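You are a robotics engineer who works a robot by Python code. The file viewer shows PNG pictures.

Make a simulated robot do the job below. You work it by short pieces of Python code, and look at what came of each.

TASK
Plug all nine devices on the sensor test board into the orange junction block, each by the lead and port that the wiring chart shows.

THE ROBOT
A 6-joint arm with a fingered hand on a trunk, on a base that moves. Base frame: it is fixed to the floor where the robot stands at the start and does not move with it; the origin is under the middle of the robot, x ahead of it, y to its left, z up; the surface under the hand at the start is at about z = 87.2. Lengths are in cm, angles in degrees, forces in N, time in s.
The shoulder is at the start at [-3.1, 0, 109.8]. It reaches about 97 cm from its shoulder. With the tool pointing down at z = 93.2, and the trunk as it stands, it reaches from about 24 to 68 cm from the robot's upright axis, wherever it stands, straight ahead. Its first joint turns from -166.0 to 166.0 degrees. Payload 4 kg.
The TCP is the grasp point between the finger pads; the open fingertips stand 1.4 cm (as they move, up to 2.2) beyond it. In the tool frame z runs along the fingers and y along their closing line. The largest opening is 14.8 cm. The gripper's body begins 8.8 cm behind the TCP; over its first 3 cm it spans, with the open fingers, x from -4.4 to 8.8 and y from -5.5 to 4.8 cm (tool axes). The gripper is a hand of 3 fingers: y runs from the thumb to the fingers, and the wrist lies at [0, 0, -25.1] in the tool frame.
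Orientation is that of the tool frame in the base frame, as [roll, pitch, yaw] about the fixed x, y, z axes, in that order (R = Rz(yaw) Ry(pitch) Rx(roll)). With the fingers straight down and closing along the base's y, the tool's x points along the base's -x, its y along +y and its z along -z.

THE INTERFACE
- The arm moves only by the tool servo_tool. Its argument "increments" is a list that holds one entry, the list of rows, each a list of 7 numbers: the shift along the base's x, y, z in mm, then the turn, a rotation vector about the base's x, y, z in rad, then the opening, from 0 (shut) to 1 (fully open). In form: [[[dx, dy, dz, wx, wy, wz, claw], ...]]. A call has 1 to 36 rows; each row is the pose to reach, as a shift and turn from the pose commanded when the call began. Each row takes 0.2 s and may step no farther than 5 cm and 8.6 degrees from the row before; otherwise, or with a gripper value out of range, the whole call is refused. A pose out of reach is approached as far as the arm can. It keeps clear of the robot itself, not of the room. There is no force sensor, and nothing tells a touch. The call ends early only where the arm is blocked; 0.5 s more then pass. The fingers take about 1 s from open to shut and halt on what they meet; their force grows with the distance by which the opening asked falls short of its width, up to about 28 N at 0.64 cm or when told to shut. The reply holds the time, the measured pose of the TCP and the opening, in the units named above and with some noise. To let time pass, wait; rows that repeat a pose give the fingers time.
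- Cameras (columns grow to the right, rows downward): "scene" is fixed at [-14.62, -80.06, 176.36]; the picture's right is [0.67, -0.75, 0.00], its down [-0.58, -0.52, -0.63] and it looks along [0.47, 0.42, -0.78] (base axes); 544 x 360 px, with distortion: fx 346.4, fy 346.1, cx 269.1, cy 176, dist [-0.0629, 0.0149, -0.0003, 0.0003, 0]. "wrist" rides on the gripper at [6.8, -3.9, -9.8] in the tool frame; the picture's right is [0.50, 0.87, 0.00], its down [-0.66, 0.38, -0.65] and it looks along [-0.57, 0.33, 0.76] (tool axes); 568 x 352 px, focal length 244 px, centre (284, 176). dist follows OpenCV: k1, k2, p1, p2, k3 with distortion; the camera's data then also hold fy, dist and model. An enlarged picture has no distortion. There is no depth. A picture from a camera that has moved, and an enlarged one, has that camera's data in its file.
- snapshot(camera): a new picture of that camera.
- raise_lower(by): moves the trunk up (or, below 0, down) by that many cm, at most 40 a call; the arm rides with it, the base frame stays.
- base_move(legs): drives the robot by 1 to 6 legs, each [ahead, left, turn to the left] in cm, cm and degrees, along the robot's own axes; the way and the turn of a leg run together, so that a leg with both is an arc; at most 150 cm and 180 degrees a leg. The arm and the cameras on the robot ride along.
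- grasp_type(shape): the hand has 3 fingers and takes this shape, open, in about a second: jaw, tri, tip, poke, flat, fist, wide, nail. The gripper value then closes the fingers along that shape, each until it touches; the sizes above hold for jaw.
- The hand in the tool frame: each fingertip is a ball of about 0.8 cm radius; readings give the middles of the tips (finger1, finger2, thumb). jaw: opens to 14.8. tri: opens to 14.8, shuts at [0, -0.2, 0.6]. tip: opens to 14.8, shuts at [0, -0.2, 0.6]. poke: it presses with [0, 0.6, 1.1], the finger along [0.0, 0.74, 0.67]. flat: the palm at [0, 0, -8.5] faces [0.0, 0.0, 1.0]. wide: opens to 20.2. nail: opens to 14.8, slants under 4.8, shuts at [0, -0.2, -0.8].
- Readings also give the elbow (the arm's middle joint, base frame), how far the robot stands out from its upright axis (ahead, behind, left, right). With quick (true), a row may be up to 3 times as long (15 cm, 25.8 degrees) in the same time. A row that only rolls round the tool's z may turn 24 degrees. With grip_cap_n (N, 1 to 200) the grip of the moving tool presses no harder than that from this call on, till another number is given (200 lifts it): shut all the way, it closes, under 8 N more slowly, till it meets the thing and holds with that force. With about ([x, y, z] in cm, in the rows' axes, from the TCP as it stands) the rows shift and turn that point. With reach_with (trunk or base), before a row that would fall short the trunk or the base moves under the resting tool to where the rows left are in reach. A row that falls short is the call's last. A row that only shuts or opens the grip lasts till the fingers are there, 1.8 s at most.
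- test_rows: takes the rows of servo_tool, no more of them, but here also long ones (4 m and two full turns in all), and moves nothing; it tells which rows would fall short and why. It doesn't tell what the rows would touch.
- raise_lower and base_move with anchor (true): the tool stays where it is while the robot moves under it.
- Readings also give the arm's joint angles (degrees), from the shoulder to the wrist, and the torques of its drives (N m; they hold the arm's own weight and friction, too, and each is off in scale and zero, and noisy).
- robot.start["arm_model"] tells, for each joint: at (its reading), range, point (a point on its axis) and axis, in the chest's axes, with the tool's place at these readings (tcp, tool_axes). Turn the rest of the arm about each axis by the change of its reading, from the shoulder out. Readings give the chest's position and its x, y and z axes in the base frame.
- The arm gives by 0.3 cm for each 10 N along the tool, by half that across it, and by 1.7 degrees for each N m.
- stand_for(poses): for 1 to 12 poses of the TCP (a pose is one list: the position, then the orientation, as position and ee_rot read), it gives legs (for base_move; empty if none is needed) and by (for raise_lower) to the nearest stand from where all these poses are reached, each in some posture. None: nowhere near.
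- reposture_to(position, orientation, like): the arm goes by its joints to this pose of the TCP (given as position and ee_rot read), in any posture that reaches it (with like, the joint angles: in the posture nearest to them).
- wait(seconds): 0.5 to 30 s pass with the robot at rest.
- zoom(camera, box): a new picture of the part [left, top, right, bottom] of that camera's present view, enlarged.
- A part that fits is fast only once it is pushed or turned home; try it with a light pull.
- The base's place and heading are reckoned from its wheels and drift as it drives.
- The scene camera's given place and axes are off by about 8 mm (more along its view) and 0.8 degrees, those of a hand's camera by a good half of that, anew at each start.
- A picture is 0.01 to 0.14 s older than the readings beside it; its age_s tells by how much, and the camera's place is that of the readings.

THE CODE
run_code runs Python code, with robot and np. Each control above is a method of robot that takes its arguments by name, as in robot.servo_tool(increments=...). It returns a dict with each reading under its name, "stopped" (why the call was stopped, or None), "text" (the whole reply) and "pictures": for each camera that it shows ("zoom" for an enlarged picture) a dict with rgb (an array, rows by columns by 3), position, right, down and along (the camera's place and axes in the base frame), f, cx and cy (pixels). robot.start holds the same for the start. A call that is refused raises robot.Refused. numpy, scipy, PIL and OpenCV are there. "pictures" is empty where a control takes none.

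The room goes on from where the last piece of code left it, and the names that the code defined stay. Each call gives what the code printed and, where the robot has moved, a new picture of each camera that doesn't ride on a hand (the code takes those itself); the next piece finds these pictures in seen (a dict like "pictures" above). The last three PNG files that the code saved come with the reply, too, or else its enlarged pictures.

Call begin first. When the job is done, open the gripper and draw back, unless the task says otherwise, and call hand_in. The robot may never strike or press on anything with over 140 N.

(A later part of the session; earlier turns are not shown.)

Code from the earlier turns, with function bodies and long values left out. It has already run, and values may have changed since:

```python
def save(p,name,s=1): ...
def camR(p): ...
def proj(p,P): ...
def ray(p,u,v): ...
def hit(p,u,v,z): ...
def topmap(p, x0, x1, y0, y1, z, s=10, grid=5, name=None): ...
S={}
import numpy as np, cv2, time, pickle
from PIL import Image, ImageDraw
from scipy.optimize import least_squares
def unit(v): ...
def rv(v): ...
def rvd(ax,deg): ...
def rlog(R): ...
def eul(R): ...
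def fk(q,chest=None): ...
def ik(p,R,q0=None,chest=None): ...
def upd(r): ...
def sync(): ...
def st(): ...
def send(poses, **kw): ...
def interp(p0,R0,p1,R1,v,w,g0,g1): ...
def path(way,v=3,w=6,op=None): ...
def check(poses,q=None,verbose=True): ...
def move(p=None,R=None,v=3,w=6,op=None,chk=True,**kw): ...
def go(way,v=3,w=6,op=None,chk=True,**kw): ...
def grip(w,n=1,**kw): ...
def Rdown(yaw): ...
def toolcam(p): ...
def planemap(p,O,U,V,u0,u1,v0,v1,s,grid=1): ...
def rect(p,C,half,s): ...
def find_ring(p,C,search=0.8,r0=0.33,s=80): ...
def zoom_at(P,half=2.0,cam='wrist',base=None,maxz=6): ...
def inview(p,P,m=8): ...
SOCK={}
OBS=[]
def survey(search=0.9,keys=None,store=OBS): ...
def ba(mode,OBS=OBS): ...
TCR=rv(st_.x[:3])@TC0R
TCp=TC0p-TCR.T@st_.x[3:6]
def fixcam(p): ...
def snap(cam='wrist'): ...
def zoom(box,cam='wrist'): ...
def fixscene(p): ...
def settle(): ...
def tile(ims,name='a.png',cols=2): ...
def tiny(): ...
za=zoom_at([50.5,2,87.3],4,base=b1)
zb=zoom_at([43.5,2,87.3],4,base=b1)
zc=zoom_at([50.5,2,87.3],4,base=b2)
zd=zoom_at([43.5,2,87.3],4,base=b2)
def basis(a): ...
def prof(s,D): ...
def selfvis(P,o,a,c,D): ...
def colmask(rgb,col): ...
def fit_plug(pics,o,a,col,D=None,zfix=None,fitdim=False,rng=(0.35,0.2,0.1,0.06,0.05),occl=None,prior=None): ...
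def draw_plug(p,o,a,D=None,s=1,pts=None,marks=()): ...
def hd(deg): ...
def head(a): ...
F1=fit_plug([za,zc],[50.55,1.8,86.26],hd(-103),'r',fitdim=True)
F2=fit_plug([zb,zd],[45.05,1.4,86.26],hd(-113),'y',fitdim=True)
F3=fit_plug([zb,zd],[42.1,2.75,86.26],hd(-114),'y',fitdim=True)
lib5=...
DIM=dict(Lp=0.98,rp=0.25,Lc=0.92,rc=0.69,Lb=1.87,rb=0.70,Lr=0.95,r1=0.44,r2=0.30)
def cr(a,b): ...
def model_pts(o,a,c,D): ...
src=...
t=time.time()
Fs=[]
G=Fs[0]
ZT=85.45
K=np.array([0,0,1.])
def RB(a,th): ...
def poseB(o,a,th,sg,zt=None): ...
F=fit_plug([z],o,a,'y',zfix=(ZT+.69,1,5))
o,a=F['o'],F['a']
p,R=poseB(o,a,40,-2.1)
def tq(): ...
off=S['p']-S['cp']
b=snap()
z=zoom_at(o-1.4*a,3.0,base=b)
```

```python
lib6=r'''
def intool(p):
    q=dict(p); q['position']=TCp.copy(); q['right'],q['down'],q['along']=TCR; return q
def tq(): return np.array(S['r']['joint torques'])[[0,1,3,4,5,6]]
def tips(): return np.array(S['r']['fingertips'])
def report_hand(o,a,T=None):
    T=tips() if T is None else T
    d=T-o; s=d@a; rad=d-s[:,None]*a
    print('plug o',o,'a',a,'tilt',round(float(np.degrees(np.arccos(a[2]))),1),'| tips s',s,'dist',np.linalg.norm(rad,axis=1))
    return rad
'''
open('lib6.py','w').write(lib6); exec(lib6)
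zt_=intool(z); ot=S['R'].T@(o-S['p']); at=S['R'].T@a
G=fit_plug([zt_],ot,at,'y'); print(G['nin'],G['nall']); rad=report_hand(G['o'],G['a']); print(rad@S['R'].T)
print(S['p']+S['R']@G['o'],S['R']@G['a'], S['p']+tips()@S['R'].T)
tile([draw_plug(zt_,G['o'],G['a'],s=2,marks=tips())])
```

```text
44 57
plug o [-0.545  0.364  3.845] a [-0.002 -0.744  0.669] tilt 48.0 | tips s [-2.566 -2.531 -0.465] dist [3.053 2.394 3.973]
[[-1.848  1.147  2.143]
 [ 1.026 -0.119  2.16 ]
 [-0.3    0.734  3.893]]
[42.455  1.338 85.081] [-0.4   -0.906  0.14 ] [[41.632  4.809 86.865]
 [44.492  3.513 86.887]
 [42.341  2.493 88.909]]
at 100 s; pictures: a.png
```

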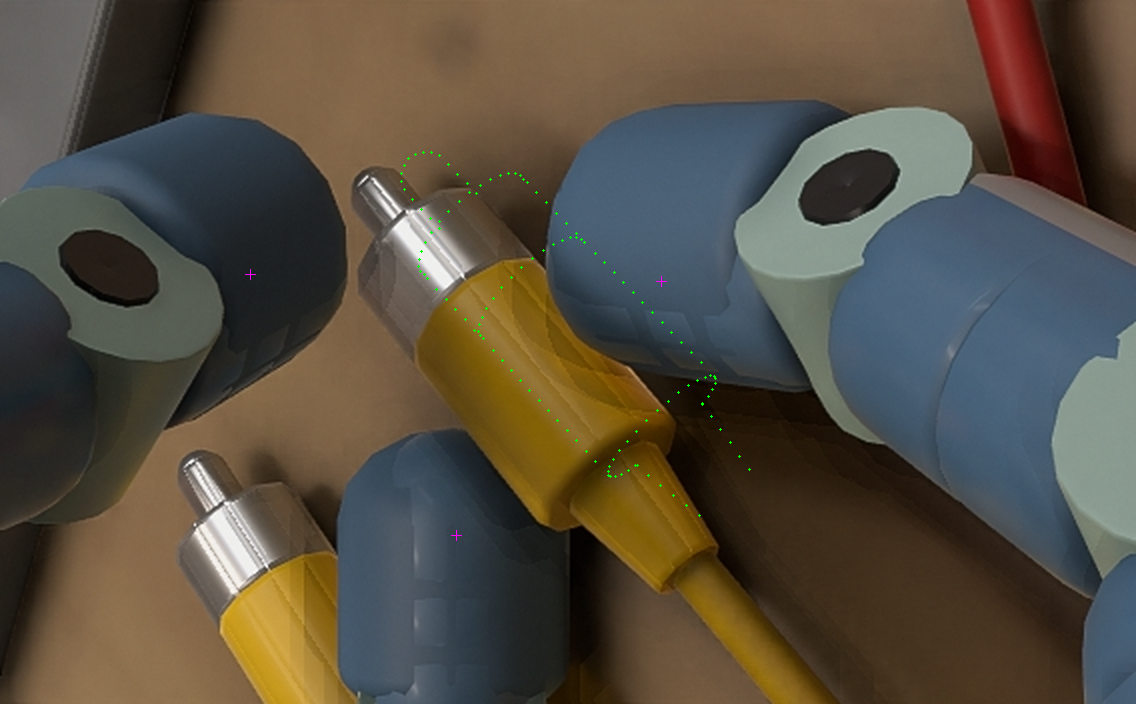

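```python
lib7=r'''
def blobs(p,col,depth,rmin=0.42):
    sc=p['f']/depth; m=colmask(p['rgb'],col).astype(np.uint8)
    m=cv2.morphologyEx(m,cv2.MORPH_CLOSE,np.ones((3,3),np.uint8))
    k=max(3,int(2*rmin*sc))|1; mo=cv2.morphologyEx(m,cv2.MORPH_OPEN,cv2.getStructuringElement(cv2.MORPH_ELLIPSE,(k,k)))
    n,lab,stt,cen=cv2.connectedComponentsWithStats(mo)
    return [(cen[i]+.5,stt[i,4]/sc**2) for i in range(1,n)]
def fit_auto(p,o,a,col,maxshift=1.6,dirs=(),**kw):
    o=np.array(o,float); a=unit(a); c=np.array(p['position']); res=[]
    ctr=o-1.95*a; dep=(ctr-c)@p['along']; uv=proj(p,ctr); starts=[ctr]
    B=sorted(blobs(p,col,dep),key=lambda b:np.linalg.norm(b[0]-uv))
    if B and np.linalg.norm(B[0][0]-uv)*dep/p['f']<maxshift:
        d=ray(p,*B[0][0]); zf=kw.get('zfix')
        starts.append(c+d*dep/(d@p['along']) if zf is None else c+d*(zf[0]-c[2])/d[2])
    for s0 in starts:
        for aa in [a]+[unit(x) for x in dirs]:
            try: res.append(fit_plug([p],s0+1.95*aa,aa,col,**kw))
            except Exception as e: print('fit err',e)
    best=max(res,key=lambda r:r['nin'])
    r2=fit_plug([p],best['o'],best['a'],col,**{**kw,'rng':(0.15,0.08,0.05,0.04)})
    return r2 if r2['nin']>=best['nin']-3 else best
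'''
open('lib7.py','w').write(lib7); exec(lib7)
G=fit_auto(zt_,ot,at,'y'); print(G['nin'],G['nall']); rad=report_hand(G['o'],G['a']); print(rad@S['R'].T)
print(S['p']+S['R']@G['o'],S['R']@G['a'], S['p']+tips()@S['R'].T)
tile([draw_plug(zt_,G['o'],G['a'],s=1.5,marks=tips())])
```

```text
44 57
plug o [-0.545  0.364  3.845] a [-0.002 -0.744  0.669] tilt 48.0 | tips s [-2.566 -2.531 -0.465] dist [3.053 2.394 3.973]
[[-1.848  1.147  2.143]
 [ 1.026 -0.119  2.16 ]
 [-0.3    0.734  3.893]]
[42.455  1.338 85.081] [-0.4   -0.906  0.14 ] [[41.632  4.809 86.865]
 [44.492  3.513 86.887]
 [42.341  2.493 88.909]]
at 100 s; pictures: a.png
```

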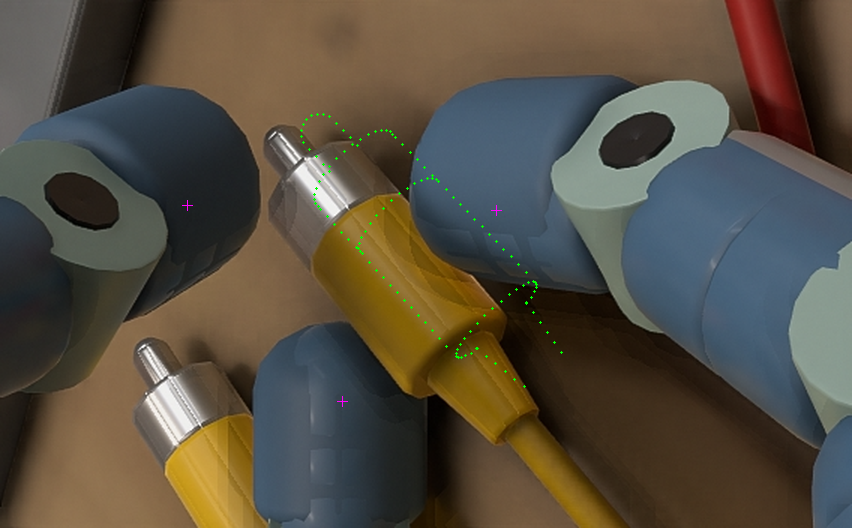

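```python
h=cv2.cvtColor(z['rgb'].astype(np.uint8),cv2.COLOR_RGB2HSV)
for (x,y) in [(240,180),(260,200),(290,200),(310,210),(280,250),(330,270),(370,330),(220,170),(130,320),(400,230),(180,200),(300,40),(350,220),(200,140),(320,100),(200,300),(120,100)]: print((x,y),z['rgb'][y,x],h[y,x])
print(blobs(zt_,'y',13))
tile([np.repeat(colmask(z['rgb'],'y')[...,None],3,2)*255,np.repeat(colmask(z['rgb'],'f')[...,None],3,2)*255])
```

```text
(240, 180) [124  92   7] [ 22 241 124]
(260, 200) [131  98   8] [ 22 239 131]
(290, 200) [139 104  29] [ 20 202 139]
(310, 210) [133  94   9] [ 21 238 133]
(280, 250) [75 49  5] [ 19 238  75]
(330, 270) [131  96  18] [ 21 220 131]
(370, 330) [133  97  21] [ 20 215 133]
(220, 170) [101  73  16] [ 20 215 101]
(130, 320) [204 160  53] [ 21 189 204]
(400, 230) [41 26 12] [ 14 180  41]
(180, 200) [128 101  72] [ 16 112 128]
(300, 40) [124  98  72] [ 15 107 124]
(350, 220) [28 16  3] [ 16 228  28]
(200, 140) [108  97  89] [ 13  45 108]
(320, 100) [ 75  97 117] [104  92 117]
(200, 300) [ 79  91 101] [104  56 101]
(120, 100) [37 44 49] [103  62  49]
[]
at 100 s; pictures: a.png
```

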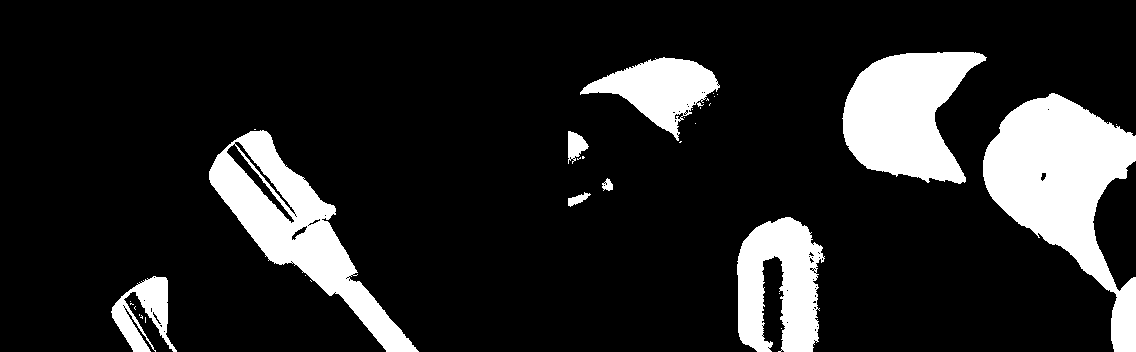

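```python
lib8=r'''
def colmask(rgb,col,close=None):
    h=cv2.cvtColor(np.asarray(rgb).astype(np.uint8),cv2.COLOR_RGB2HSV).astype(int); H,Sa,V=h[...,0],h[...,1],h[...,2]
    if col=='r': m=((H<6)|(H>172))&(Sa>125)&(V>40)
    if col=='y': m=(H>17)&(H<32)&(Sa>150)&(V>55)
    if col=='b': m=(H>108)&(H<122)&(Sa>135)&(V>40)
    if col=='f': return ((H>96)&(H<=108)&(Sa>50))
    k=close or 9
    return cv2.morphologyEx(m.astype(np.uint8),cv2.MORPH_CLOSE,cv2.getStructuringElement(cv2.MORPH_ELLIPSE,(k,k)))>0
def finger_spheres(T=None):
    T=tips() if T is None else T; out=[]
    for t in T:
        e=unit([t[0],t[1],0])
        for k,r in((-0.1,.8),(0.4,.9),(0.9,.95),(1.5,.95),(2.2,1.0)): out.append([*(t+k*(e*0.574-K*0.819)),r])
        j=t+2.2*(e*0.574-K*0.819)
        for k in(1,2,3.2): out.append([*(j+k*(e*0.63-K*0.77)),1.0])
    return np.array(out)
def make_occl(world=False):
    Sp=finger_spheres()
    if world: Sp=np.c_[S['p']+Sp[:,:3]@S['R'].T,Sp[:,3]]
    def occl(P,c,p):
        d=P-c; L=np.linalg.norm(d,axis=1); d=d/L[:,None]; w=Sp[:,:3]-c; t=d@w.T
        dist=np.sqrt(np.maximum((w*w).sum(1)[None]-t*t,0))
        return ((dist<Sp[:,3]+0.08)&(t<L[:,None])).any(1)
    return occl
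'''
open('lib8.py','w').write(lib8); exec(lib8)
G=fit_auto(zt_,ot,at,'y',occl=make_occl()); print(G['nin'],G['nall']); rad=report_hand(G['o'],G['a']); print(rad@S['R'].T)
print(S['p']+S['R']@G['o'],S['R']@G['a'], S['p']+tips()@S['R'].T)
tile([draw_plug(zt_,G['o'],G['a'],s=1.5,marks=tips())])
```

```text
78 91
plug o [-0.089 -0.385  2.264] a [-0.055 -0.62   0.783] tilt 38.5 | tips s [-2.207 -2.006 -0.35 ] dist [1.585 1.562 2.232]
[[-1.479  0.555  0.132]
 [ 1.452 -0.554  0.159]
 [-0.113 -0.025  2.229]]
[42.33   2.191 86.67 ] [-0.354 -0.935 -0.029] [[41.632  4.809 86.865]
 [44.492  3.513 86.887]
 [42.341  2.493 88.909]]
at 100 s; pictures: a.png
```

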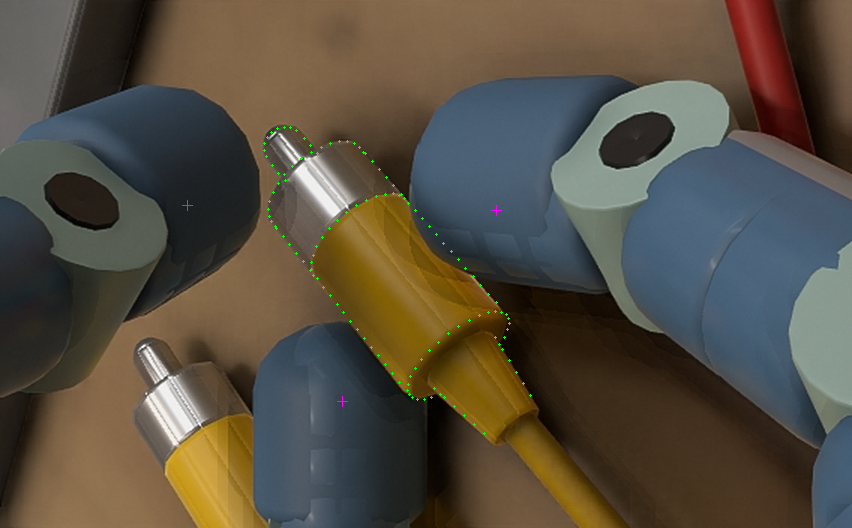

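```python
def look_hand(o,a,col,show=True,half=3.0,dirs=(),**kw):
    b=intool(snap()); z=intool(zoom_at(np.array(o)-1.3*np.array(a),half,base=b))
    G=fit_auto(z,o,a,col,occl=make_occl(),dirs=dirs,**kw); G['z']=z; G['b']=b
    if show: print('inl',G['nin'],G['nall'],end=' '); report_hand(G['o'],G['a'])
    G['im']=draw_plug(z,G['o'],G['a'],marks=tips()); return G
move(S['cp']+[0,0,0.3],None); print(tq())
grip(0,2,grip_cap_n=12); print(S['r']['grip_width'],tips(),tq())
G1=look_hand(G['o'],G['a'],'y')
move(S['cp']+[0,0,3],None,v=0.6); print(S['r']['grip_width'],tips(),tq())
G2=look_hand(G1['o'],G1['a'],'y',dirs=[[0,-.4,.9],[0,-.1,1]])
tile([G1['im'],G2['im'],G2['b'],zoom_at(S['p'],5,'scene')])
```

```text
[ -2.65 -17.06  -4.27   0.95  -1.02  -0.07]
0.64 [[ 1.02  0.22  0.49]
 [-1.08  0.35  0.51]
 [ 0.11 -0.59  0.38]] [ -1.36 -19.16  -4.89   0.15  -0.1   -0.04]
inl 38 43 plug o [-0.099 -0.43   2.36 ] a [-0.037 -0.611  0.791] tilt 37.7 | tips s [-1.917 -1.904 -1.476] dist [1.223 1.17  1.346]
0.47 [[ 1.02  0.42  0.54]
 [-1.07  0.21  0.49]
 [-0.04 -0.28  0.28]] [ -1.23 -20.48  -5.23  -0.33   0.82  -0.04]
inl 41 45 plug o [-0.075 -0.395  2.615] a [ 0.094 -0.731  0.676] tilt 47.5 | tips s [-1.895 -1.972 -1.659] dist [1.606 1.407 1.648]
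at 104 s; pictures: scene, a.png
```

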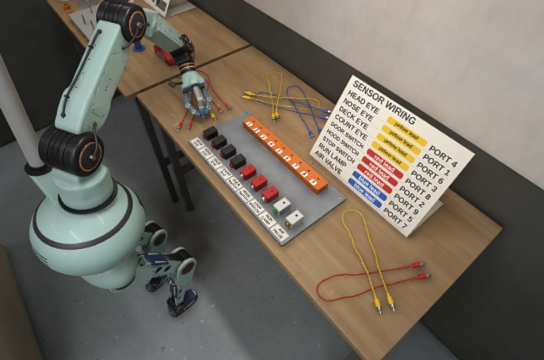

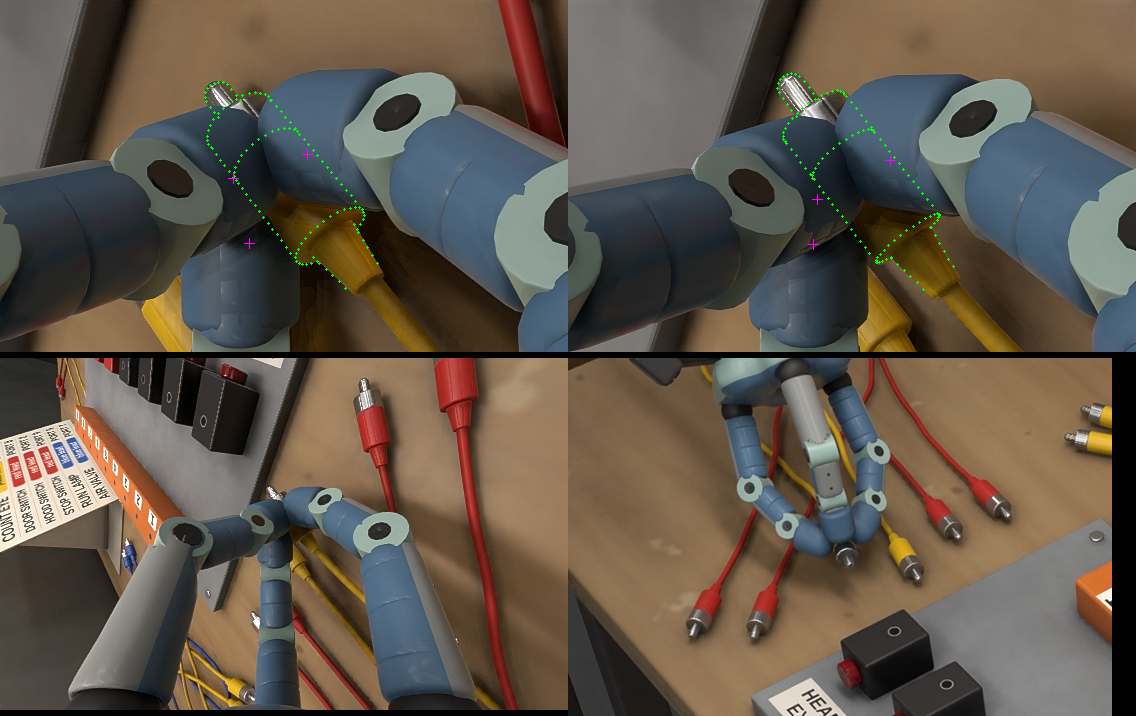

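```python
move(S['cp']-[0,0,2.7],None,v=0.6); print(tq())
grip(2.3,2,grip_cap_n=200); print(S['r']['grip_width'],tips(),tq())
G1=look_hand(G['o'],G['a'],'y'); print((tips()-G1['o']-((tips()-G1['o'])@G1['a'])[:,None]*G1['a'])@S['R'].T)
tile([G1['im'],zoom_at(S['p'],5,'scene')]); st(); print(S['p']-S['cp'])
```

```text
[ -0.92 -19.47  -5.55  -0.22   0.2   -0.03]
2.43 [[ 1.73  0.95  0.5 ]
 [-1.73  0.94  0.56]
 [-0.01 -1.94  0.57]] [ -1.23 -20.36  -5.11  -0.3    0.66  -0.01]
inl 90 102 plug o [ 0.061 -0.273  2.451] a [ 0.052 -0.618  0.785] tilt 38.3 | tips s [-2.2   -2.326 -0.45 ] dist [1.802 1.687 2.473]
[[-1.595  0.799  0.251]
 [ 1.49  -0.762  0.21 ]
 [ 0.015 -0.094  2.472]]
p [42.85, 4.2, 88.0] rot [-130.0, -0.1, 156.1] w 2.43 q [-21.9, 46.9, 0.0, 84.8, -35.1, 83.4, -25.0] t 106.4 stop None
[-0.025  0.005 -0.061]
at 108 s; pictures: scene, a.png
```

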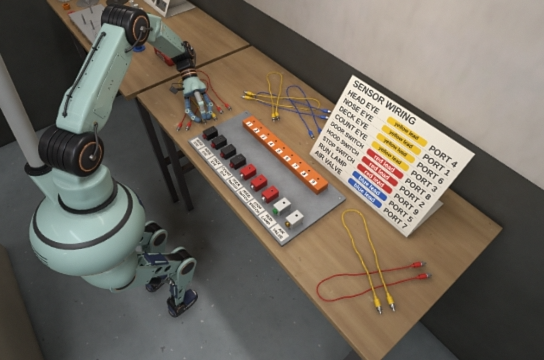

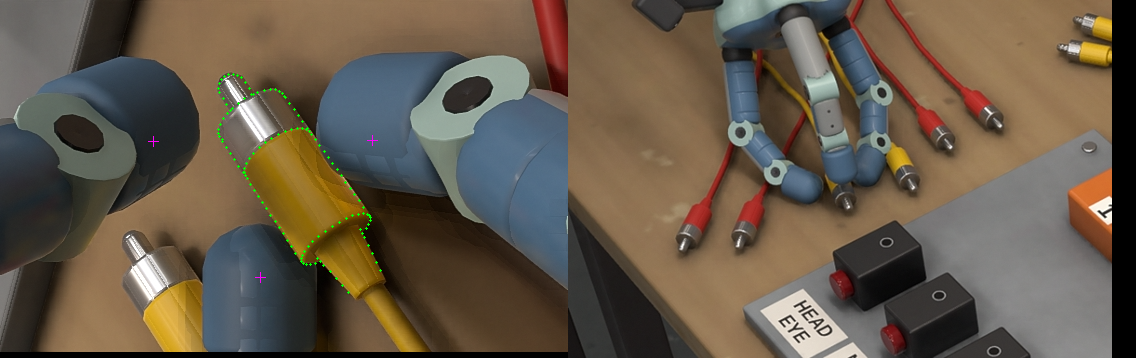

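```python
ims=[]; Gx=G1
move(S['cp']-[0,0,0.35],None); print(tq(),S['p'])
for w,dz in [(1.9,0.08),(1.5,0.08),(1.1,0.0)]:
    move(S['cp']-[0,0,dz],None,op=w); grip(w,2); print(w,S['r']['grip_width'],tips().ravel(),tq(),S['p'])
    Gx=look_hand(Gx['o'],Gx['a'],'y'); ims.append(Gx['im'])
move(S['cp']+[0,0,3],None,v=0.6); print(S['r']['grip_width'],tips().ravel(),tq())
Gx=look_hand(Gx['o'],Gx['a'],'y',dirs=[[0,-.4,.9],[0,-.8,.6]]); ims.append(Gx['im'])
tile(ims)
```

```text
[ -0.75 -18.71  -4.35  -0.04  -0.03  -0.02] [42.93  4.3  87.85]
1.9 1.82 [ 1.48  0.8   0.64 -1.59  0.83  0.64 -0.01 -1.68  0.58] [ -1.46 -17.73  -4.56   0.28  -1.04  -0.01] [42.98  4.07 87.88]
inl 70 83 plug o [ 0.13  -0.485  2.272] a [ 0.006 -0.603  0.798] tilt 37.1 | tips s [-2.069 -2.105 -0.631] dist [1.362 1.709 1.979]
1.5 1.43 [ 1.23  0.64  0.63 -1.28  0.55  0.59 -0.04 -1.55  0.57] [ -1.49 -17.25  -4.29   0.55  -0.99   0.02] [42.9   4.1  87.82]
inl 64 72 plug o [ 0.033 -0.6    2.412] a [ 0.003 -0.609  0.793] tilt 37.5 | tips s [-2.165 -2.149 -0.882] dist [1.208 1.321 1.877]
1.1 1.08 [ 1.28  0.46  0.57 -1.33  0.51  0.61  0.01 -1.38  0.6 ] [ -1.78 -17.46  -4.76   0.35  -0.74   0.05] [42.99  4.08 87.6 ]
inl 54 59 plug o [ 0.049 -0.711  2.386] a [ 0.001 -0.609  0.793] tilt 37.6 | tips s [-2.153 -2.153 -1.008] dist [1.245 1.383 1.619]
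1.15 [ 1.28  0.65  0.66 -1.31  0.68  0.58  0.02 -1.33  0.63] [ -1.51 -20.06  -5.41  -0.31   0.85  -0.05]
inl 57 62 plug o [-0.035 -0.524  2.492] a [-0.012 -0.616  0.788] tilt 38.0 | tips s [-2.182 -2.233 -0.972] dist [1.305 1.321 1.782]
at 115 s; pictures: scene, a.png
```

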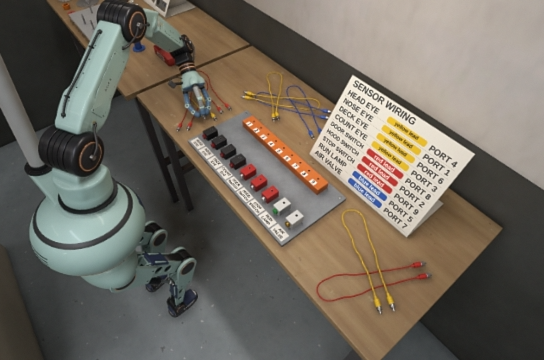

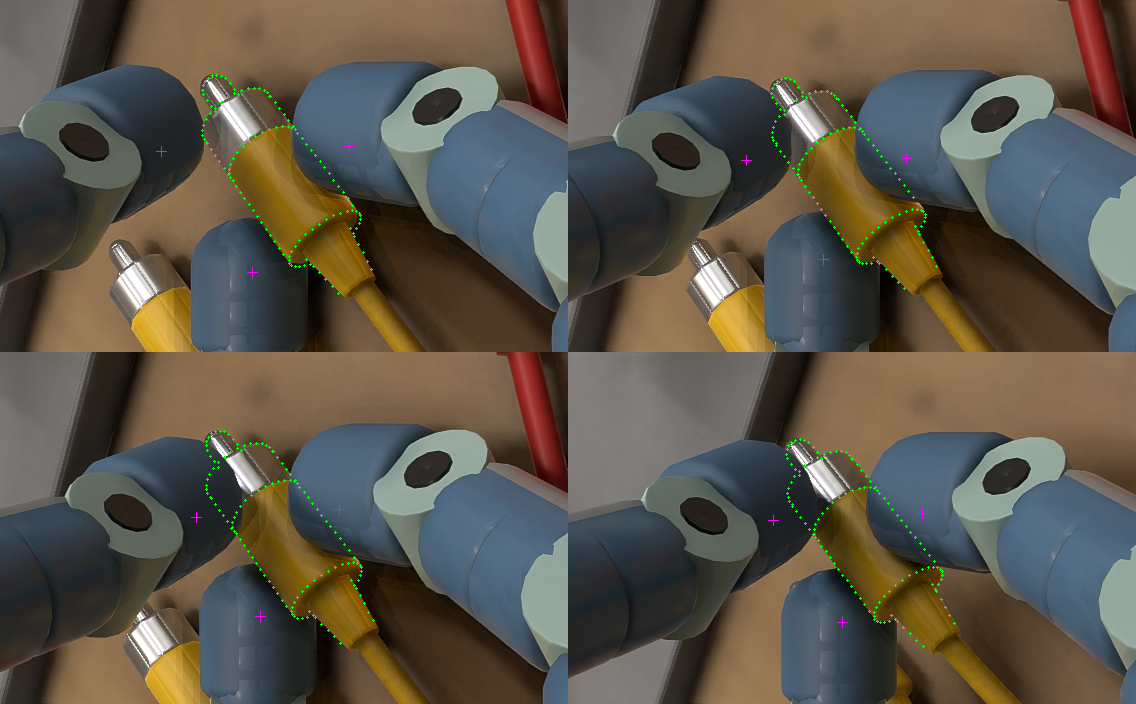

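```python
lib9=r'''
def Rins(a_t,u):
    # tool orientation with the plug (a_t, tool frame) pointing down and the thumb side toward heading u
    a_t=unit(a_t); m=np.array([0,-1.,0]); m=unit(m-(m@a_t)*a_t)
    A=np.c_[a_t,m,np.cross(a_t,m)]; U=hd(u); B=np.c_[-K,U,np.cross(-K,U)]
    return B@A.T
def tcp_for(G,R,P): return np.array(P)-R@G['o']
'''
open('lib9.py','w').write(lib9); exec(lib9)
GH=Gx
for k in ['D2','P1','D9','P9','P5']:
  print(k)
  for u in range(-180,180,30):
    R=Rins(GH['a'],u); p=tcp_for(GH,R,SOCK[k]); best=None
    for q7 in(-120,0,120):
        q,e=ik(p,R,[20,20,0,100,0,50,q7])
        if best is None or e<best[1]-.01: best=(q,e)
    print('  ',u,np.round(best[0]),round(best[1],1))
```

```text
D2
   -180 [  26.    9.    0.  147.  132.   27. -154.] 0.6
   -150 [  37.   15.    0.  137.   87.   40. -145.] 0.0
   -120 [  38.   23.    0.  122.   57.   54. -144.] 0.0
   -90 [  34.   30.    0.  105.   38.   68. -150.] 0.0
   -60 [  27.   36.    0.   92.   23.   80. -160.] 0.0
   -30 [  19.   40.    0.   84.    8.   86. -172.] 0.5
   0 [ 11.  39.   0.  84.  -6.  85. 171.] 0.0
   30 [  2.  35.   0.  93. -20.  77. 158.] 0.0
   60 [ -4.  28.   0. 107. -36.  64. 148.] 0.0
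   90 [ -8.  20.   0. 123. -56.  49. 144.] 0.0
   120 [ -6.  13.   0. 139.  91. -35. -32.] 0.0
   150 [  6.   8.   0. 147.  36. -22. -14.] 0.8
P1
   -180 [  21.   21.    0.  123.  118.   18. -134.] 0.0
   -150 [  29.   27.    0.  112.   75.   38. -122.] 0.0
   -120 [  32.   36.    0.   93.   52.   59. -126.] 0.0
   -90 [  29.   47.    0.   71.   37.   80. -135.] 0.0
   -60 [  24.   59.    0.   45.   24.  101. -148.] 0.0
   -30 [  18.   68.    0.   25.   10.  115. -167.] 0.6
   0 [ 11.  68.   0.  24.  -7. 115. 168.] 0.6
   30 [  4.  58.   0.  45. -21. 100. 148.] 0.0
   60 [ -1.  45.   0.  71. -33.  78. 134.] 0.0
   90 [ -3.  34.   0.  94. -49.  56. 126.] 0.0
   120 [ -0.  25.   0. 112. 108. -34. -57.] 0.0
   150 [  8.  20.   0. 123.  54. -14. -35.] 0.0
D9
   -180 [  72.   39.    0.   97.   65.   50. -119.] 0.0
   -150 [  72.   50.    0.   74.   48.   72. -126.] 0.0
   -120 [  69.   64.    0.   44.   36.   97. -135.] 0.0
   -90 [  64.   76.    0.   15.   25.  115. -151.] 1.8
   -60 [  57.   74.    0.   16.    9.  115. -172.] 3.8
   -30 [ 51.  75.   0.  15.  -9. 115. 155.] 2.2
   0 [ 45.  65.   0.  36. -21. 100. 135.] 0.0
   30 [ 41.  48.   0.  70. -32.  71. 123.] 0.0
   60 [ 41.  36.   0.  93. -47.  45. 114.] 0.0
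   90 [ 46.  29.   0. 110. -73.  20. 113.] 0.0
   120 [ 56.  27.   0. 117. -28.  -8.  36.] 0.0
   150 [  66.   30.    0.  112.   91.   29. -116.] 0.0
P9
   -180 [  56.   41.    0.   88.   65.   43. -104.] 0.0
   -150 [  58.   53.    0.   63.   50.   69. -112.] 0.0
   -120 [  57.   77.    0.   12.   41.  102. -115.] 0.8
   -90 [  53.   76.    0.   12.   31.  106. -138.] 5.2
   -60 [  48.   74.    0.   12.   15.  108. -165.] 7.8
   -30 [ 41.  73.   0.  12.  -4. 108. 166.] 7.8
   0 [ 35.  74.   0.  12. -20. 105. 139.] 5.2
   30 [ 31.  75.   0.  12. -30. 101. 116.] 0.8
   60 [ 30.  50.   0.  63. -38.  64. 109.] 0.0
   90 [ 32.  38.   0.  88. -51.  35.  98.] 0.0
   120 [ 39.  33.   0. 101. 118.  -8. -98.] 0.0
   150 [ 49.  34.   0. 101.  83.  18. -93.] 0.0
P5
   -180 [  41.   28.    0.  111.   86.   30. -116.] 0.0
   -150 [  46.   36.    0.   95.   61.   52. -119.] 0.0
   -120 [  46.   48.    0.   72.   44.   74. -127.] 0.0
   -90 [  42.   62.    0.   40.   32.   99. -137.] 0.0
   -60 [  37.   73.    0.   16.   21.  115. -154.] 2.0
   -30 [ 31.  71.   0.  18.   2. 115. 172.] 3.9
   0 [ 24.  72.   0.  15. -14. 115. 152.] 1.7
   30 [ 18.  59.   0.  44. -26.  95. 135.] 0.0
   60 [ 15.  44.   0.  74. -38.  68. 124.] 0.0
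   90 [ 15.  33.   0.  97. -54.  44. 116.] 0.0
   120 [ 21.  26.   0. 113.  97. -20. -63.] 0.0
   150 [  31.   24.    0.  118.  146.    9. -144.] 0.0
at 115 s; pictures: none, as the robot has not moved
```

```python
R=Rins(GH['a'],-135); p=tcp_for(GH,R,SOCK['D2']+[0,0,4.5])
way=[(S['cp']+[0,-1,7],None),(p+[0,0,2],R),(p,R)]
check(path(way,2,6))
go(way,2,6); settle(); st()
GH=look_hand(GH['o'],GH['a'],'y',dirs=[[0,-.4,.9],[0,-.8,.6]]); print(tips().ravel())
tile([GH['b'],GH['im'],zoom_at(SOCK['D2'],7,'scene'),zoom_at([45,5,88],25,'scene')])
```

```text
check: worst 0.0 jump 13.1 q end [  39.   13.    0.  129.   64.   50. -135.]
p [37.31, -11.78, 96.66] rot [141.9, -0.6, 135.6] w 1.07 q [39.2, 12.7, 0.0, 128.7, 63.9, 50.0, -135.2] t 120.1 stop None
inl 54 57 plug o [-0.023 -0.639  2.394] a [ 0.001 -0.704  0.711] tilt 44.7 | tips s [-2.201 -2.162 -0.767] dist [1.279 1.227 1.732]
[ 1.21  0.68  0.6  -1.21  0.65  0.63  0.02 -1.33  0.63]
at 122 s; pictures: scene, a.png
```

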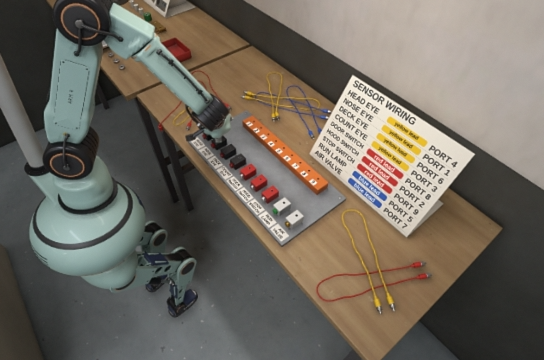

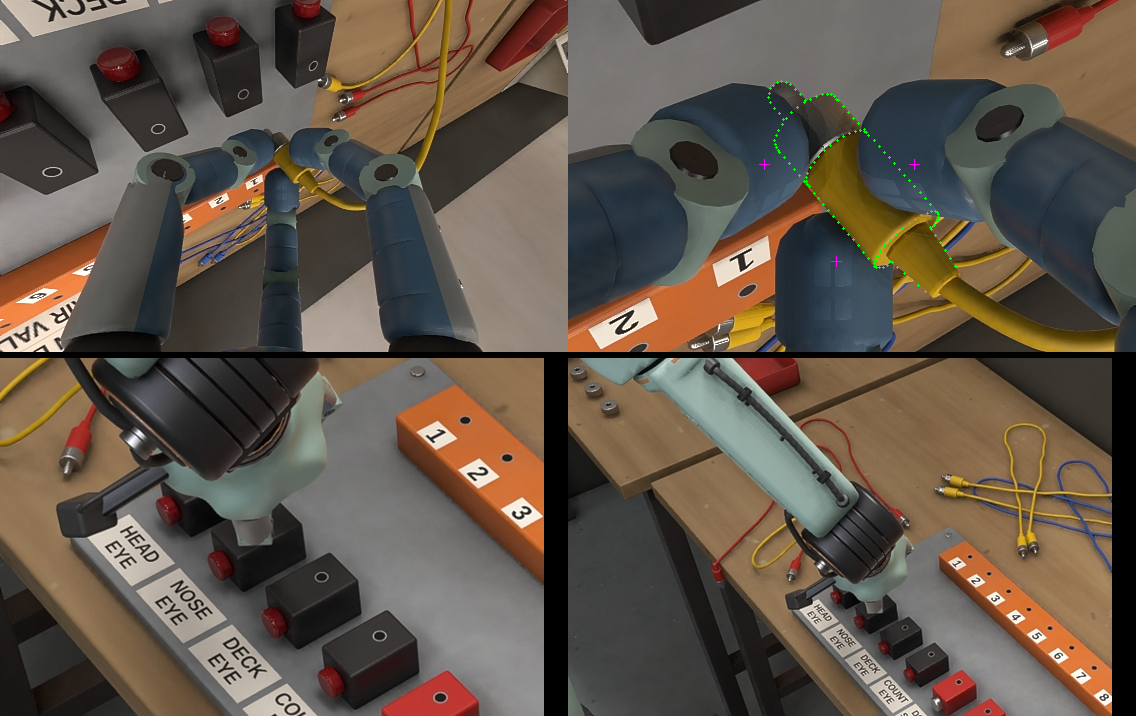

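```python
zz=zoom([150,70,250,150],'scene'); save(zz,'a.png',2)
settle(); GH=look_hand(GH['o'],GH['a'],'y'); 
zz=zoom([290,0,568,230]); save(zz,'b.png',2)
```

```text
inl 56 58 plug o [ 0.027 -0.644  2.383] a [ 0.003 -0.701  0.713] tilt 44.5 | tips s [-2.196 -2.162 -0.77 ] dist [1.229 1.268 1.719]
at 123 s; pictures: scene, a.png, b.png
```

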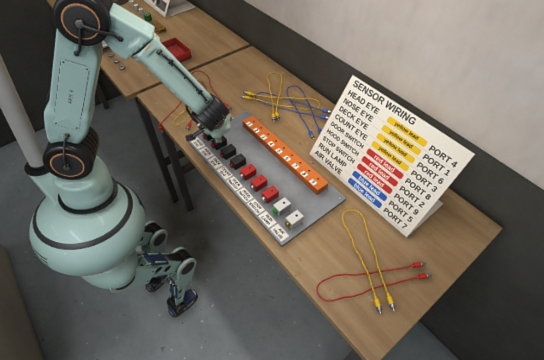

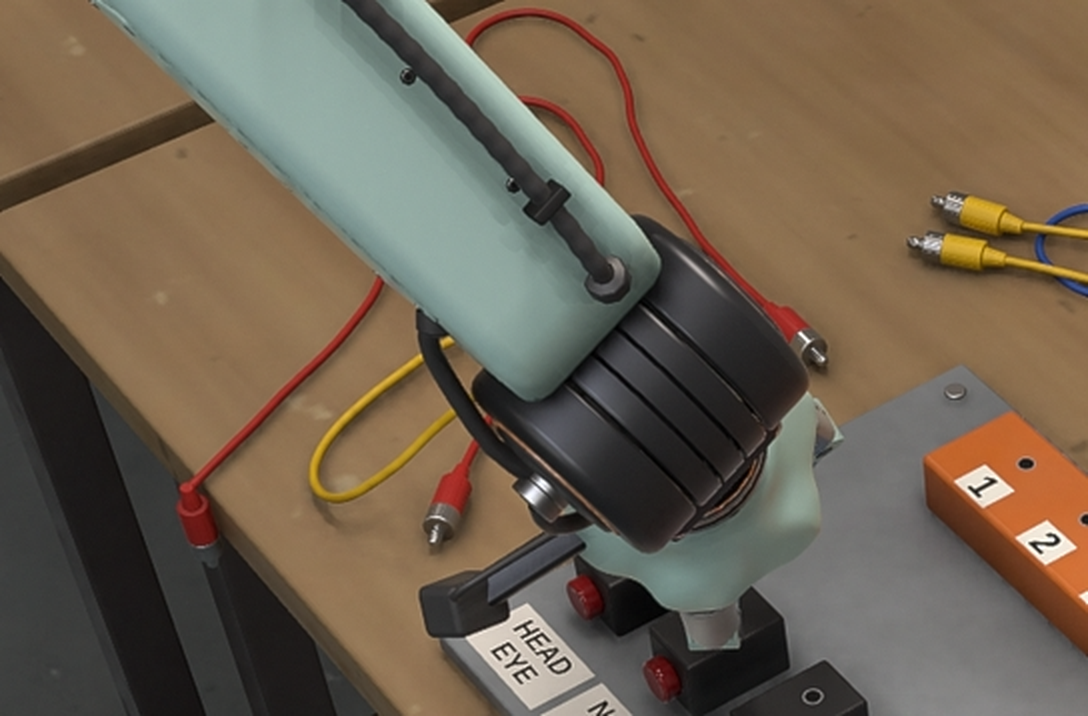

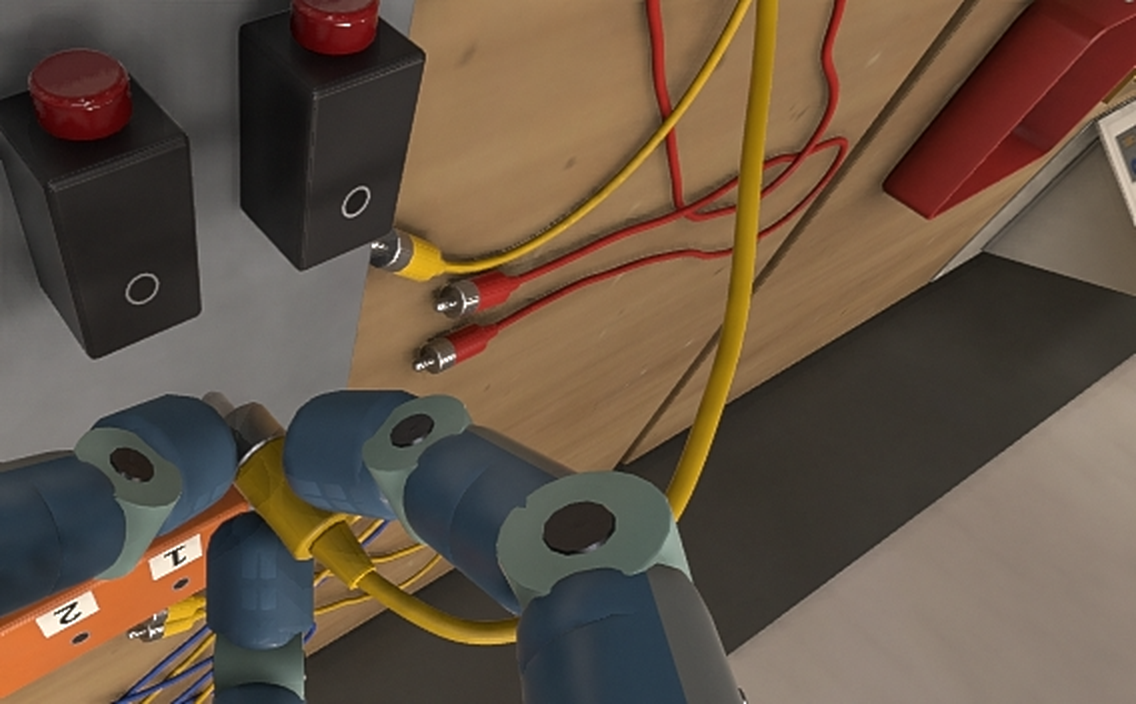

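```python
# shape of the board from free-pose views
def shape(x):
    pp,pd,sep,lat,dz=4.18,*x
    return {**{'P%d'%(i+1):np.array([sep,lat-(i-4)*pp,dz]) for i in range(9)},**{'D%d'%(i+1):np.array([0,-(i-4)*pd,0]) for i in range(9)}}
Rb=rvd(K,-10.35); tb=(SOCK['D1']+SOCK['D9'])/2
vs=sorted(set(o['view'] for o in OBS))
def f(x):
    B=shape(x[:4]); out=[]
    for o in OBS:
        i=vs.index(o['view']); d=x[4+6*i:10+6*i]
        X=Rb@B[o['k']]+tb; q=rv(d[:3])@(TCR@(o['tR'].T@(X-o['tp'])-TCp))+d[3:]
        out+=list((q[:2]/q[2]-o['xy'])*q[2])
    return np.r_[out,(x[4:].reshape(-1,6)*[1,1,1,.03,.03,.03]).ravel()]
s=least_squares(f,np.r_[5.67,14.2,0,0,np.zeros(6*len(vs))],loss='soft_l1',f_scale=0.01)
print(s.x[:4],np.sqrt((s.fun[:2*len(OBS)]**2).mean())); print(np.c_[np.degrees(s.x[4:].reshape(-1,6)[:,:3]),s.x[4:].reshape(-1,6)[:,3:]])
BM=shape(s.x[:4])
for k in BM: SOCK[k]=Rb@BM[k]+tb
print({k:np.round(v,2).tolist() for k,v in SOCK.items()})
```

```text
[ 5.673 14.231 -0.     0.006] 0.0008894074639763615
[[ 0.083  0.194  0.058 -0.165  0.128 -0.197]
 [-0.076  0.349  0.014 -0.042  0.03  -0.053]
 [ 0.041  0.234  0.129 -0.031 -0.007 -0.154]
 [ 0.031  0.036  0.092 -0.081  0.112 -0.212]
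 [ 0.035  0.158  0.008 -0.196  0.011 -0.138]
 [-0.01   0.347  0.035 -0.135  0.035 -0.18 ]
 [ 0.004  0.115  0.046 -0.203  0.006 -0.168]
 [ 0.159  0.136 -0.032  0.018  0.156 -0.002]
 [ 0.067  0.249  0.052 -0.075  0.098 -0.096]
 [ 0.027  0.134  0.033  0.058  0.101 -0.076]
 [ 0.03   0.252 -0.063  0.007  0.028 -0.132]]
{'P1': [51.88, -13.88, 90.07], 'D1': [38.96, -5.45, 90.06], 'P2': [51.13, -18.0, 90.07], 'D2': [37.94, -11.03, 90.06], 'P3': [50.38, -22.11, 90.07], 'D3': [36.92, -16.61, 90.06], 'P4': [49.63, -26.22, 90.07], 'D4': [35.9, -22.19, 90.06], 'P5': [48.88, -30.33, 90.07], 'D5': [34.88, -27.77, 90.06], 'P6': [48.13, -34.44, 90.07], 'D6': [33.86, -33.36, 90.06], 'P7': [47.38, -38.56, 90.07], 'D7': [32.84, -38.94, 90.06], 'P8': [46.63, -42.67, 90.07], 'D8': [31.82, -44.52, 90.06], 'P9': [45.88, -46.78, 90.07], 'D9': [30.8, -50.1, 90.06]}
at 123 s; pictures: none, as the robot has not moved
```

```python
lib10=r'''
USED=set()
def setcam(p,c,R):
    q=dict(p); q['position']=np.array(c); q['right'],q['down'],q['along']=R; return q
def locate(near,nmax=6,search=0.9,cam=None,verbose=True):
    # camera pose in the board frame from socket rings; returns c,R
    b=snap(); c0=np.array(b['position'])+S.get('boff',np.zeros(3)); R0=camR(b)
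    if 'brot' in S: c0=S['brot']@(np.array(b['position'])-tb)+tb+S['boff']; R0=R0@S['brot'].T
    b=setcam(b,c0,R0); oc=make_occl(); zs=[]; ob=[]
    ks=[k for k in sorted(SOCK,key=lambda k:np.linalg.norm(SOCK[k]-SOCK[near])) if k not in USED and inview(b,SOCK[k],8)]
    ks=[k for k in ks if not oc((TCp+TCR.T@(R0@(SOCK[k]-c0)))[None],TCp,None)[0]]
    same=[k for k in ks if k[0]==near[0]][:4]; ks=same+[k for k in ks if k[0]!=near[0]][:nmax]
    for k in ks:
        if len(ob)>=nmax: break
        z=next((z for z in zs if inview(z,SOCK[k],50)),None)
        if z is None: z=setcam(zoom_at(SOCK[k],2.2,base=b),c0,R0); zs.append(z)
        d=find_ring(z,SOCK[k],search)
        if d and d['inl']>0.7 and d['score']>1.0 and 0.3<d['r']<0.35: ob.append((k,(d['uv']-[z['cx'],z['cy']])/z['f'],d['r'],np.linalg.norm(d['P']-c0),d['inl']))
    if not ob: raise RuntimeError('no rings')
    def f(x):
        R=R0@rv(x[:3]); c=c0+x[3:]; out=[]
        for k,xy,r,dist,inl in ob:
            q=R@(SOCK[k]-c); out+=list((q[:2]/q[2]-xy)*q[2]/0.004)
            out.append((np.linalg.norm(q)*r/dist/RING-1)/0.012)
        return np.r_[out,x[:3]/np.radians(0.3),x[3:]/0.4]
    s=least_squares(f,np.zeros(6),loss='soft_l1',f_scale=2)
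    R=R0@rv(s.x[:3]); c=c0+s.x[3:]
    if verbose: print('rings',[o[0] for o in ob],'rot',np.round(np.degrees(s.x[:3]),2),'shift',np.round(s.x[3:],2),'res',round(float(np.abs(s.fun[:-6]).max()),1))
    S['loc']=(c,R); S['locn']=len(ob); S['locb']=setcam(b,c,R)
    return c,R
def tool_in_board(c,R):
    Rt=R.T@TCR; return c-Rt@TCp,Rt
def avg_tips(n=3):
    T=[tips()]
    for i in range(n-1): settle(); T.append(tips())
    return np.mean(T,0)
def pinch_prior(T):
    m=(T[0]+T[1])/2
    def pr(o,a):
        d=m-o; rad=d-(d@a)*a
        return [(rad[0]-S.get('xb',0))*1.5]
    return pr
'''
open('lib10.py','w').write(lib10); exec(lib10)
RING=np.median([o['r'] for o in OBS]); print(RING,np.std([o['r'] for o in OBS]))
c,Rc=locate('D2'); tp,tR=tool_in_board(c,Rc); print(tp-S['p'])
T=avg_tips(); print(T)
for pr in(None,pinch_prior(T)):
    G=look_hand(GH['o'],GH['a'],'y',prior=pr,half=2.2); print('seat',tp+tR@G['o']-SOCK['D2'],'axis',tR@G['a'])
tile([draw_plug(G['z'],G['o'],G['a'],s=2,marks=T)])
```

```text
0.32279257177478027 0.002776019341506388
rings ['D2', 'D1', 'D3', 'D4', 'P1', 'P2'] rot [ 0.   -0.1  -0.03] shift [-0.01 -0.14  0.09] res 0.7
[-0.071 -0.204 -0.035]
[[ 1.21  0.68  0.6 ]
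 [-1.21  0.65  0.63]
 [ 0.02 -1.33  0.63]]
inl 57 59 plug o [-0.052 -0.636  2.375] a [-0.007 -0.705  0.709] tilt 44.8 | tips s [-2.195 -2.136 -0.748] dist [1.287 1.215 1.724]
seat [-0.002 -0.289  4.301] axis [-0.085 -0.084 -0.993]
inl 56 60 plug o [-0.023 -0.647  2.321] a [-0.01  -0.704  0.71 ] tilt 44.8 | tips s [-2.169 -2.102 -0.72 ] dist [1.24  1.239 1.676]
seat [-0.052 -0.299  4.337] axis [-0.082 -0.086 -0.993]
at 124 s; pictures: scene, a.png
```

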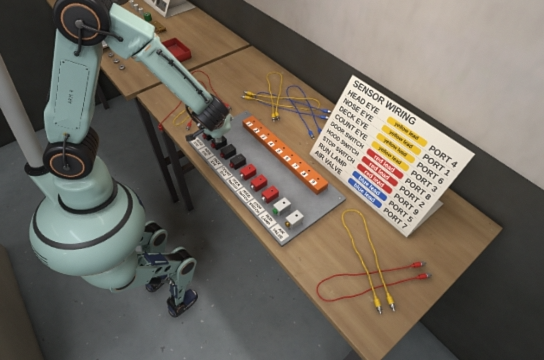

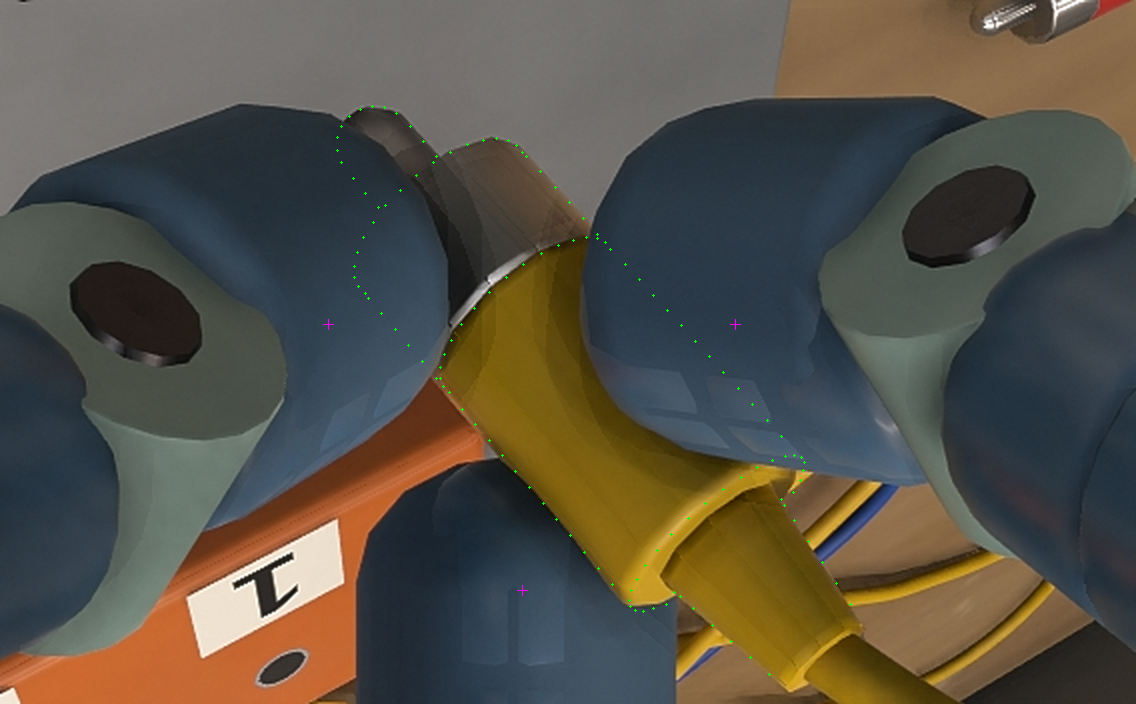

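```python
lib11=r'''
def align_rot(a,b):
    v=np.cross(a,b); s=np.linalg.norm(v)
    return np.eye(3) if s<1e-9 else rv(v/s*np.arctan2(s,a@b))
def measure(k,G,col,verbose=True):
    settle(); c,Rc=locate(k,verbose=verbose); tp,tR=tool_in_board(c,Rc)
    G=look_hand(G['o'],G['a'],col,prior=pinch_prior(tips()) if S.get('usepinch',True) else None,half=2.2,show=verbose)
    G['tp'],G['tR']=tp,tR; G['seat']=tp+tR@G['o']-SOCK[k]; G['ax']=tR@G['a']; G['tip']=G['seat']+0.75*G['ax']
    G['mp'],G['mR']=S['p'].copy(),S['R'].copy()
    if verbose: print('  seat',G['seat'],'tip',G['tip'],'axis',G['ax'],'tq',tq())
    return G
def pred(G):
    # seat offset and axis now, by the arm's readings since G was measured (board axes)
    Q=G['tR']@G['mR'].T
    return G['seat']+Q@((S['p']+S['R']@G['o'])-(G['mp']+G['mR']@G['o'])), Q@S['R']@G['a']
def put(G,seat,upright=True,v=1.0,it=3,tol=0.025,**kw):
    Q=G['tR']@G['mR'].T
    for i in range(it):
        s,ax=pred(G); dR=align_rot(Q.T@ax,Q.T@-K) if (upright and i==0) else np.eye(3)
        e=np.array(seat)-s
        if i>0:
            e=np.array(seat)+0.75*ax0-(s+0.75*ax)
            if np.linalg.norm(e[:2])<tol and abs(e[2])<0.08: break
        else: ax0=-K if upright else ax
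        P=S['cp']+S['cR']@G['o']+Q.T@e*(1 if i==0 else 0.8); Rn=dR@S['cR']
        move(P-Rn@G['o'],Rn,v=v,w=4,**kw)
    return pred(G)
def view_socket(k,G):
    z=G['z']; Q=G['tR'].T; 
    ring=[Q@(SOCK[k]+0.325*hd(t)-G['tp']) for t in range(0,360,45)]
    im=draw_plug(z,G['o'],G['a']); d=ImageDraw.Draw(im)
    for x,y in proj(z,np.array(ring)): d.ellipse([x-1.5,y-1.5,x+1.5,y+1.5],fill=(255,0,255))
    return im
'''
open('lib11.py','w').write(lib11); exec(lib11)
G=measure('D2',G,'y')
print(put(G,[0,0,2.2])); G=measure('D2',G,'y'); i1=view_socket('D2',G)
print(put(G,[0,0,1.3])); G=measure('D2',G,'y'); i2=view_socket('D2',G)
tile([i1,i2,G['b']])
```

```text
rings ['D2', 'D1', 'D3', 'D4', 'P1', 'P2'] rot [ 0.   -0.1  -0.02] shift [-0.01 -0.14  0.09] res 0.7
inl 47 58 plug o [ 0.082 -0.764  2.182] a [ 0.04  -0.746  0.665] tilt 48.4 | tips s [-2.085 -2.138 -0.612] dist [1.231 1.228 1.536]
  seat [-0.254 -0.352  4.375] tip [-0.374 -0.423  3.638] axis [-0.16  -0.094 -0.983] tq [  1.04 -12.24  -5.31   0.36   0.45   0.03]
(array([-0.066,  0.085,  2.137]), array([-0.004,  0.   , -1.   ]))
rings ['D2', 'D1', 'D4', 'P1', 'P2', 'P6'] rot [-0.04 -0.08  0.01] shift [-0.07 -0.17  0.14] res 1.4
inl 54 58 plug o [-0.019 -0.636  2.432] a [-0.003 -0.698  0.716] tilt 44.2 | tips s [-2.235 -2.242 -0.807] dist [1.266 1.276 1.755]
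  seat [0.285 0.247 2.154] tip [0.341 0.262 1.406] axis [ 0.075  0.02  -0.997] tq [  1.49 -13.23  -4.16   0.29   0.72   0.04]
(array([-0.039,  0.002,  1.168]), array([ 0.003, -0.   , -1.   ]))
rings ['D1', 'D4', 'P1', 'P2', 'P3'] rot [ 0.02 -0.07  0.04] shift [ 0.04 -0.15  0.11] res 1.4
inl 56 57 plug o [ 0.026 -0.648  2.382] a [ 0.016 -0.711  0.703] tilt 45.4 | tips s [-2.177 -2.231 -0.746] dist [1.264 1.277 1.726]
  seat [-0.048 -0.019  1.147] tip [-0.065 -0.019  0.397] axis [-0.024 -0.    -1.   ] tq [  1.35 -13.67  -4.12   0.28   0.64   0.02]
at 129 s; pictures: scene, a.png
```

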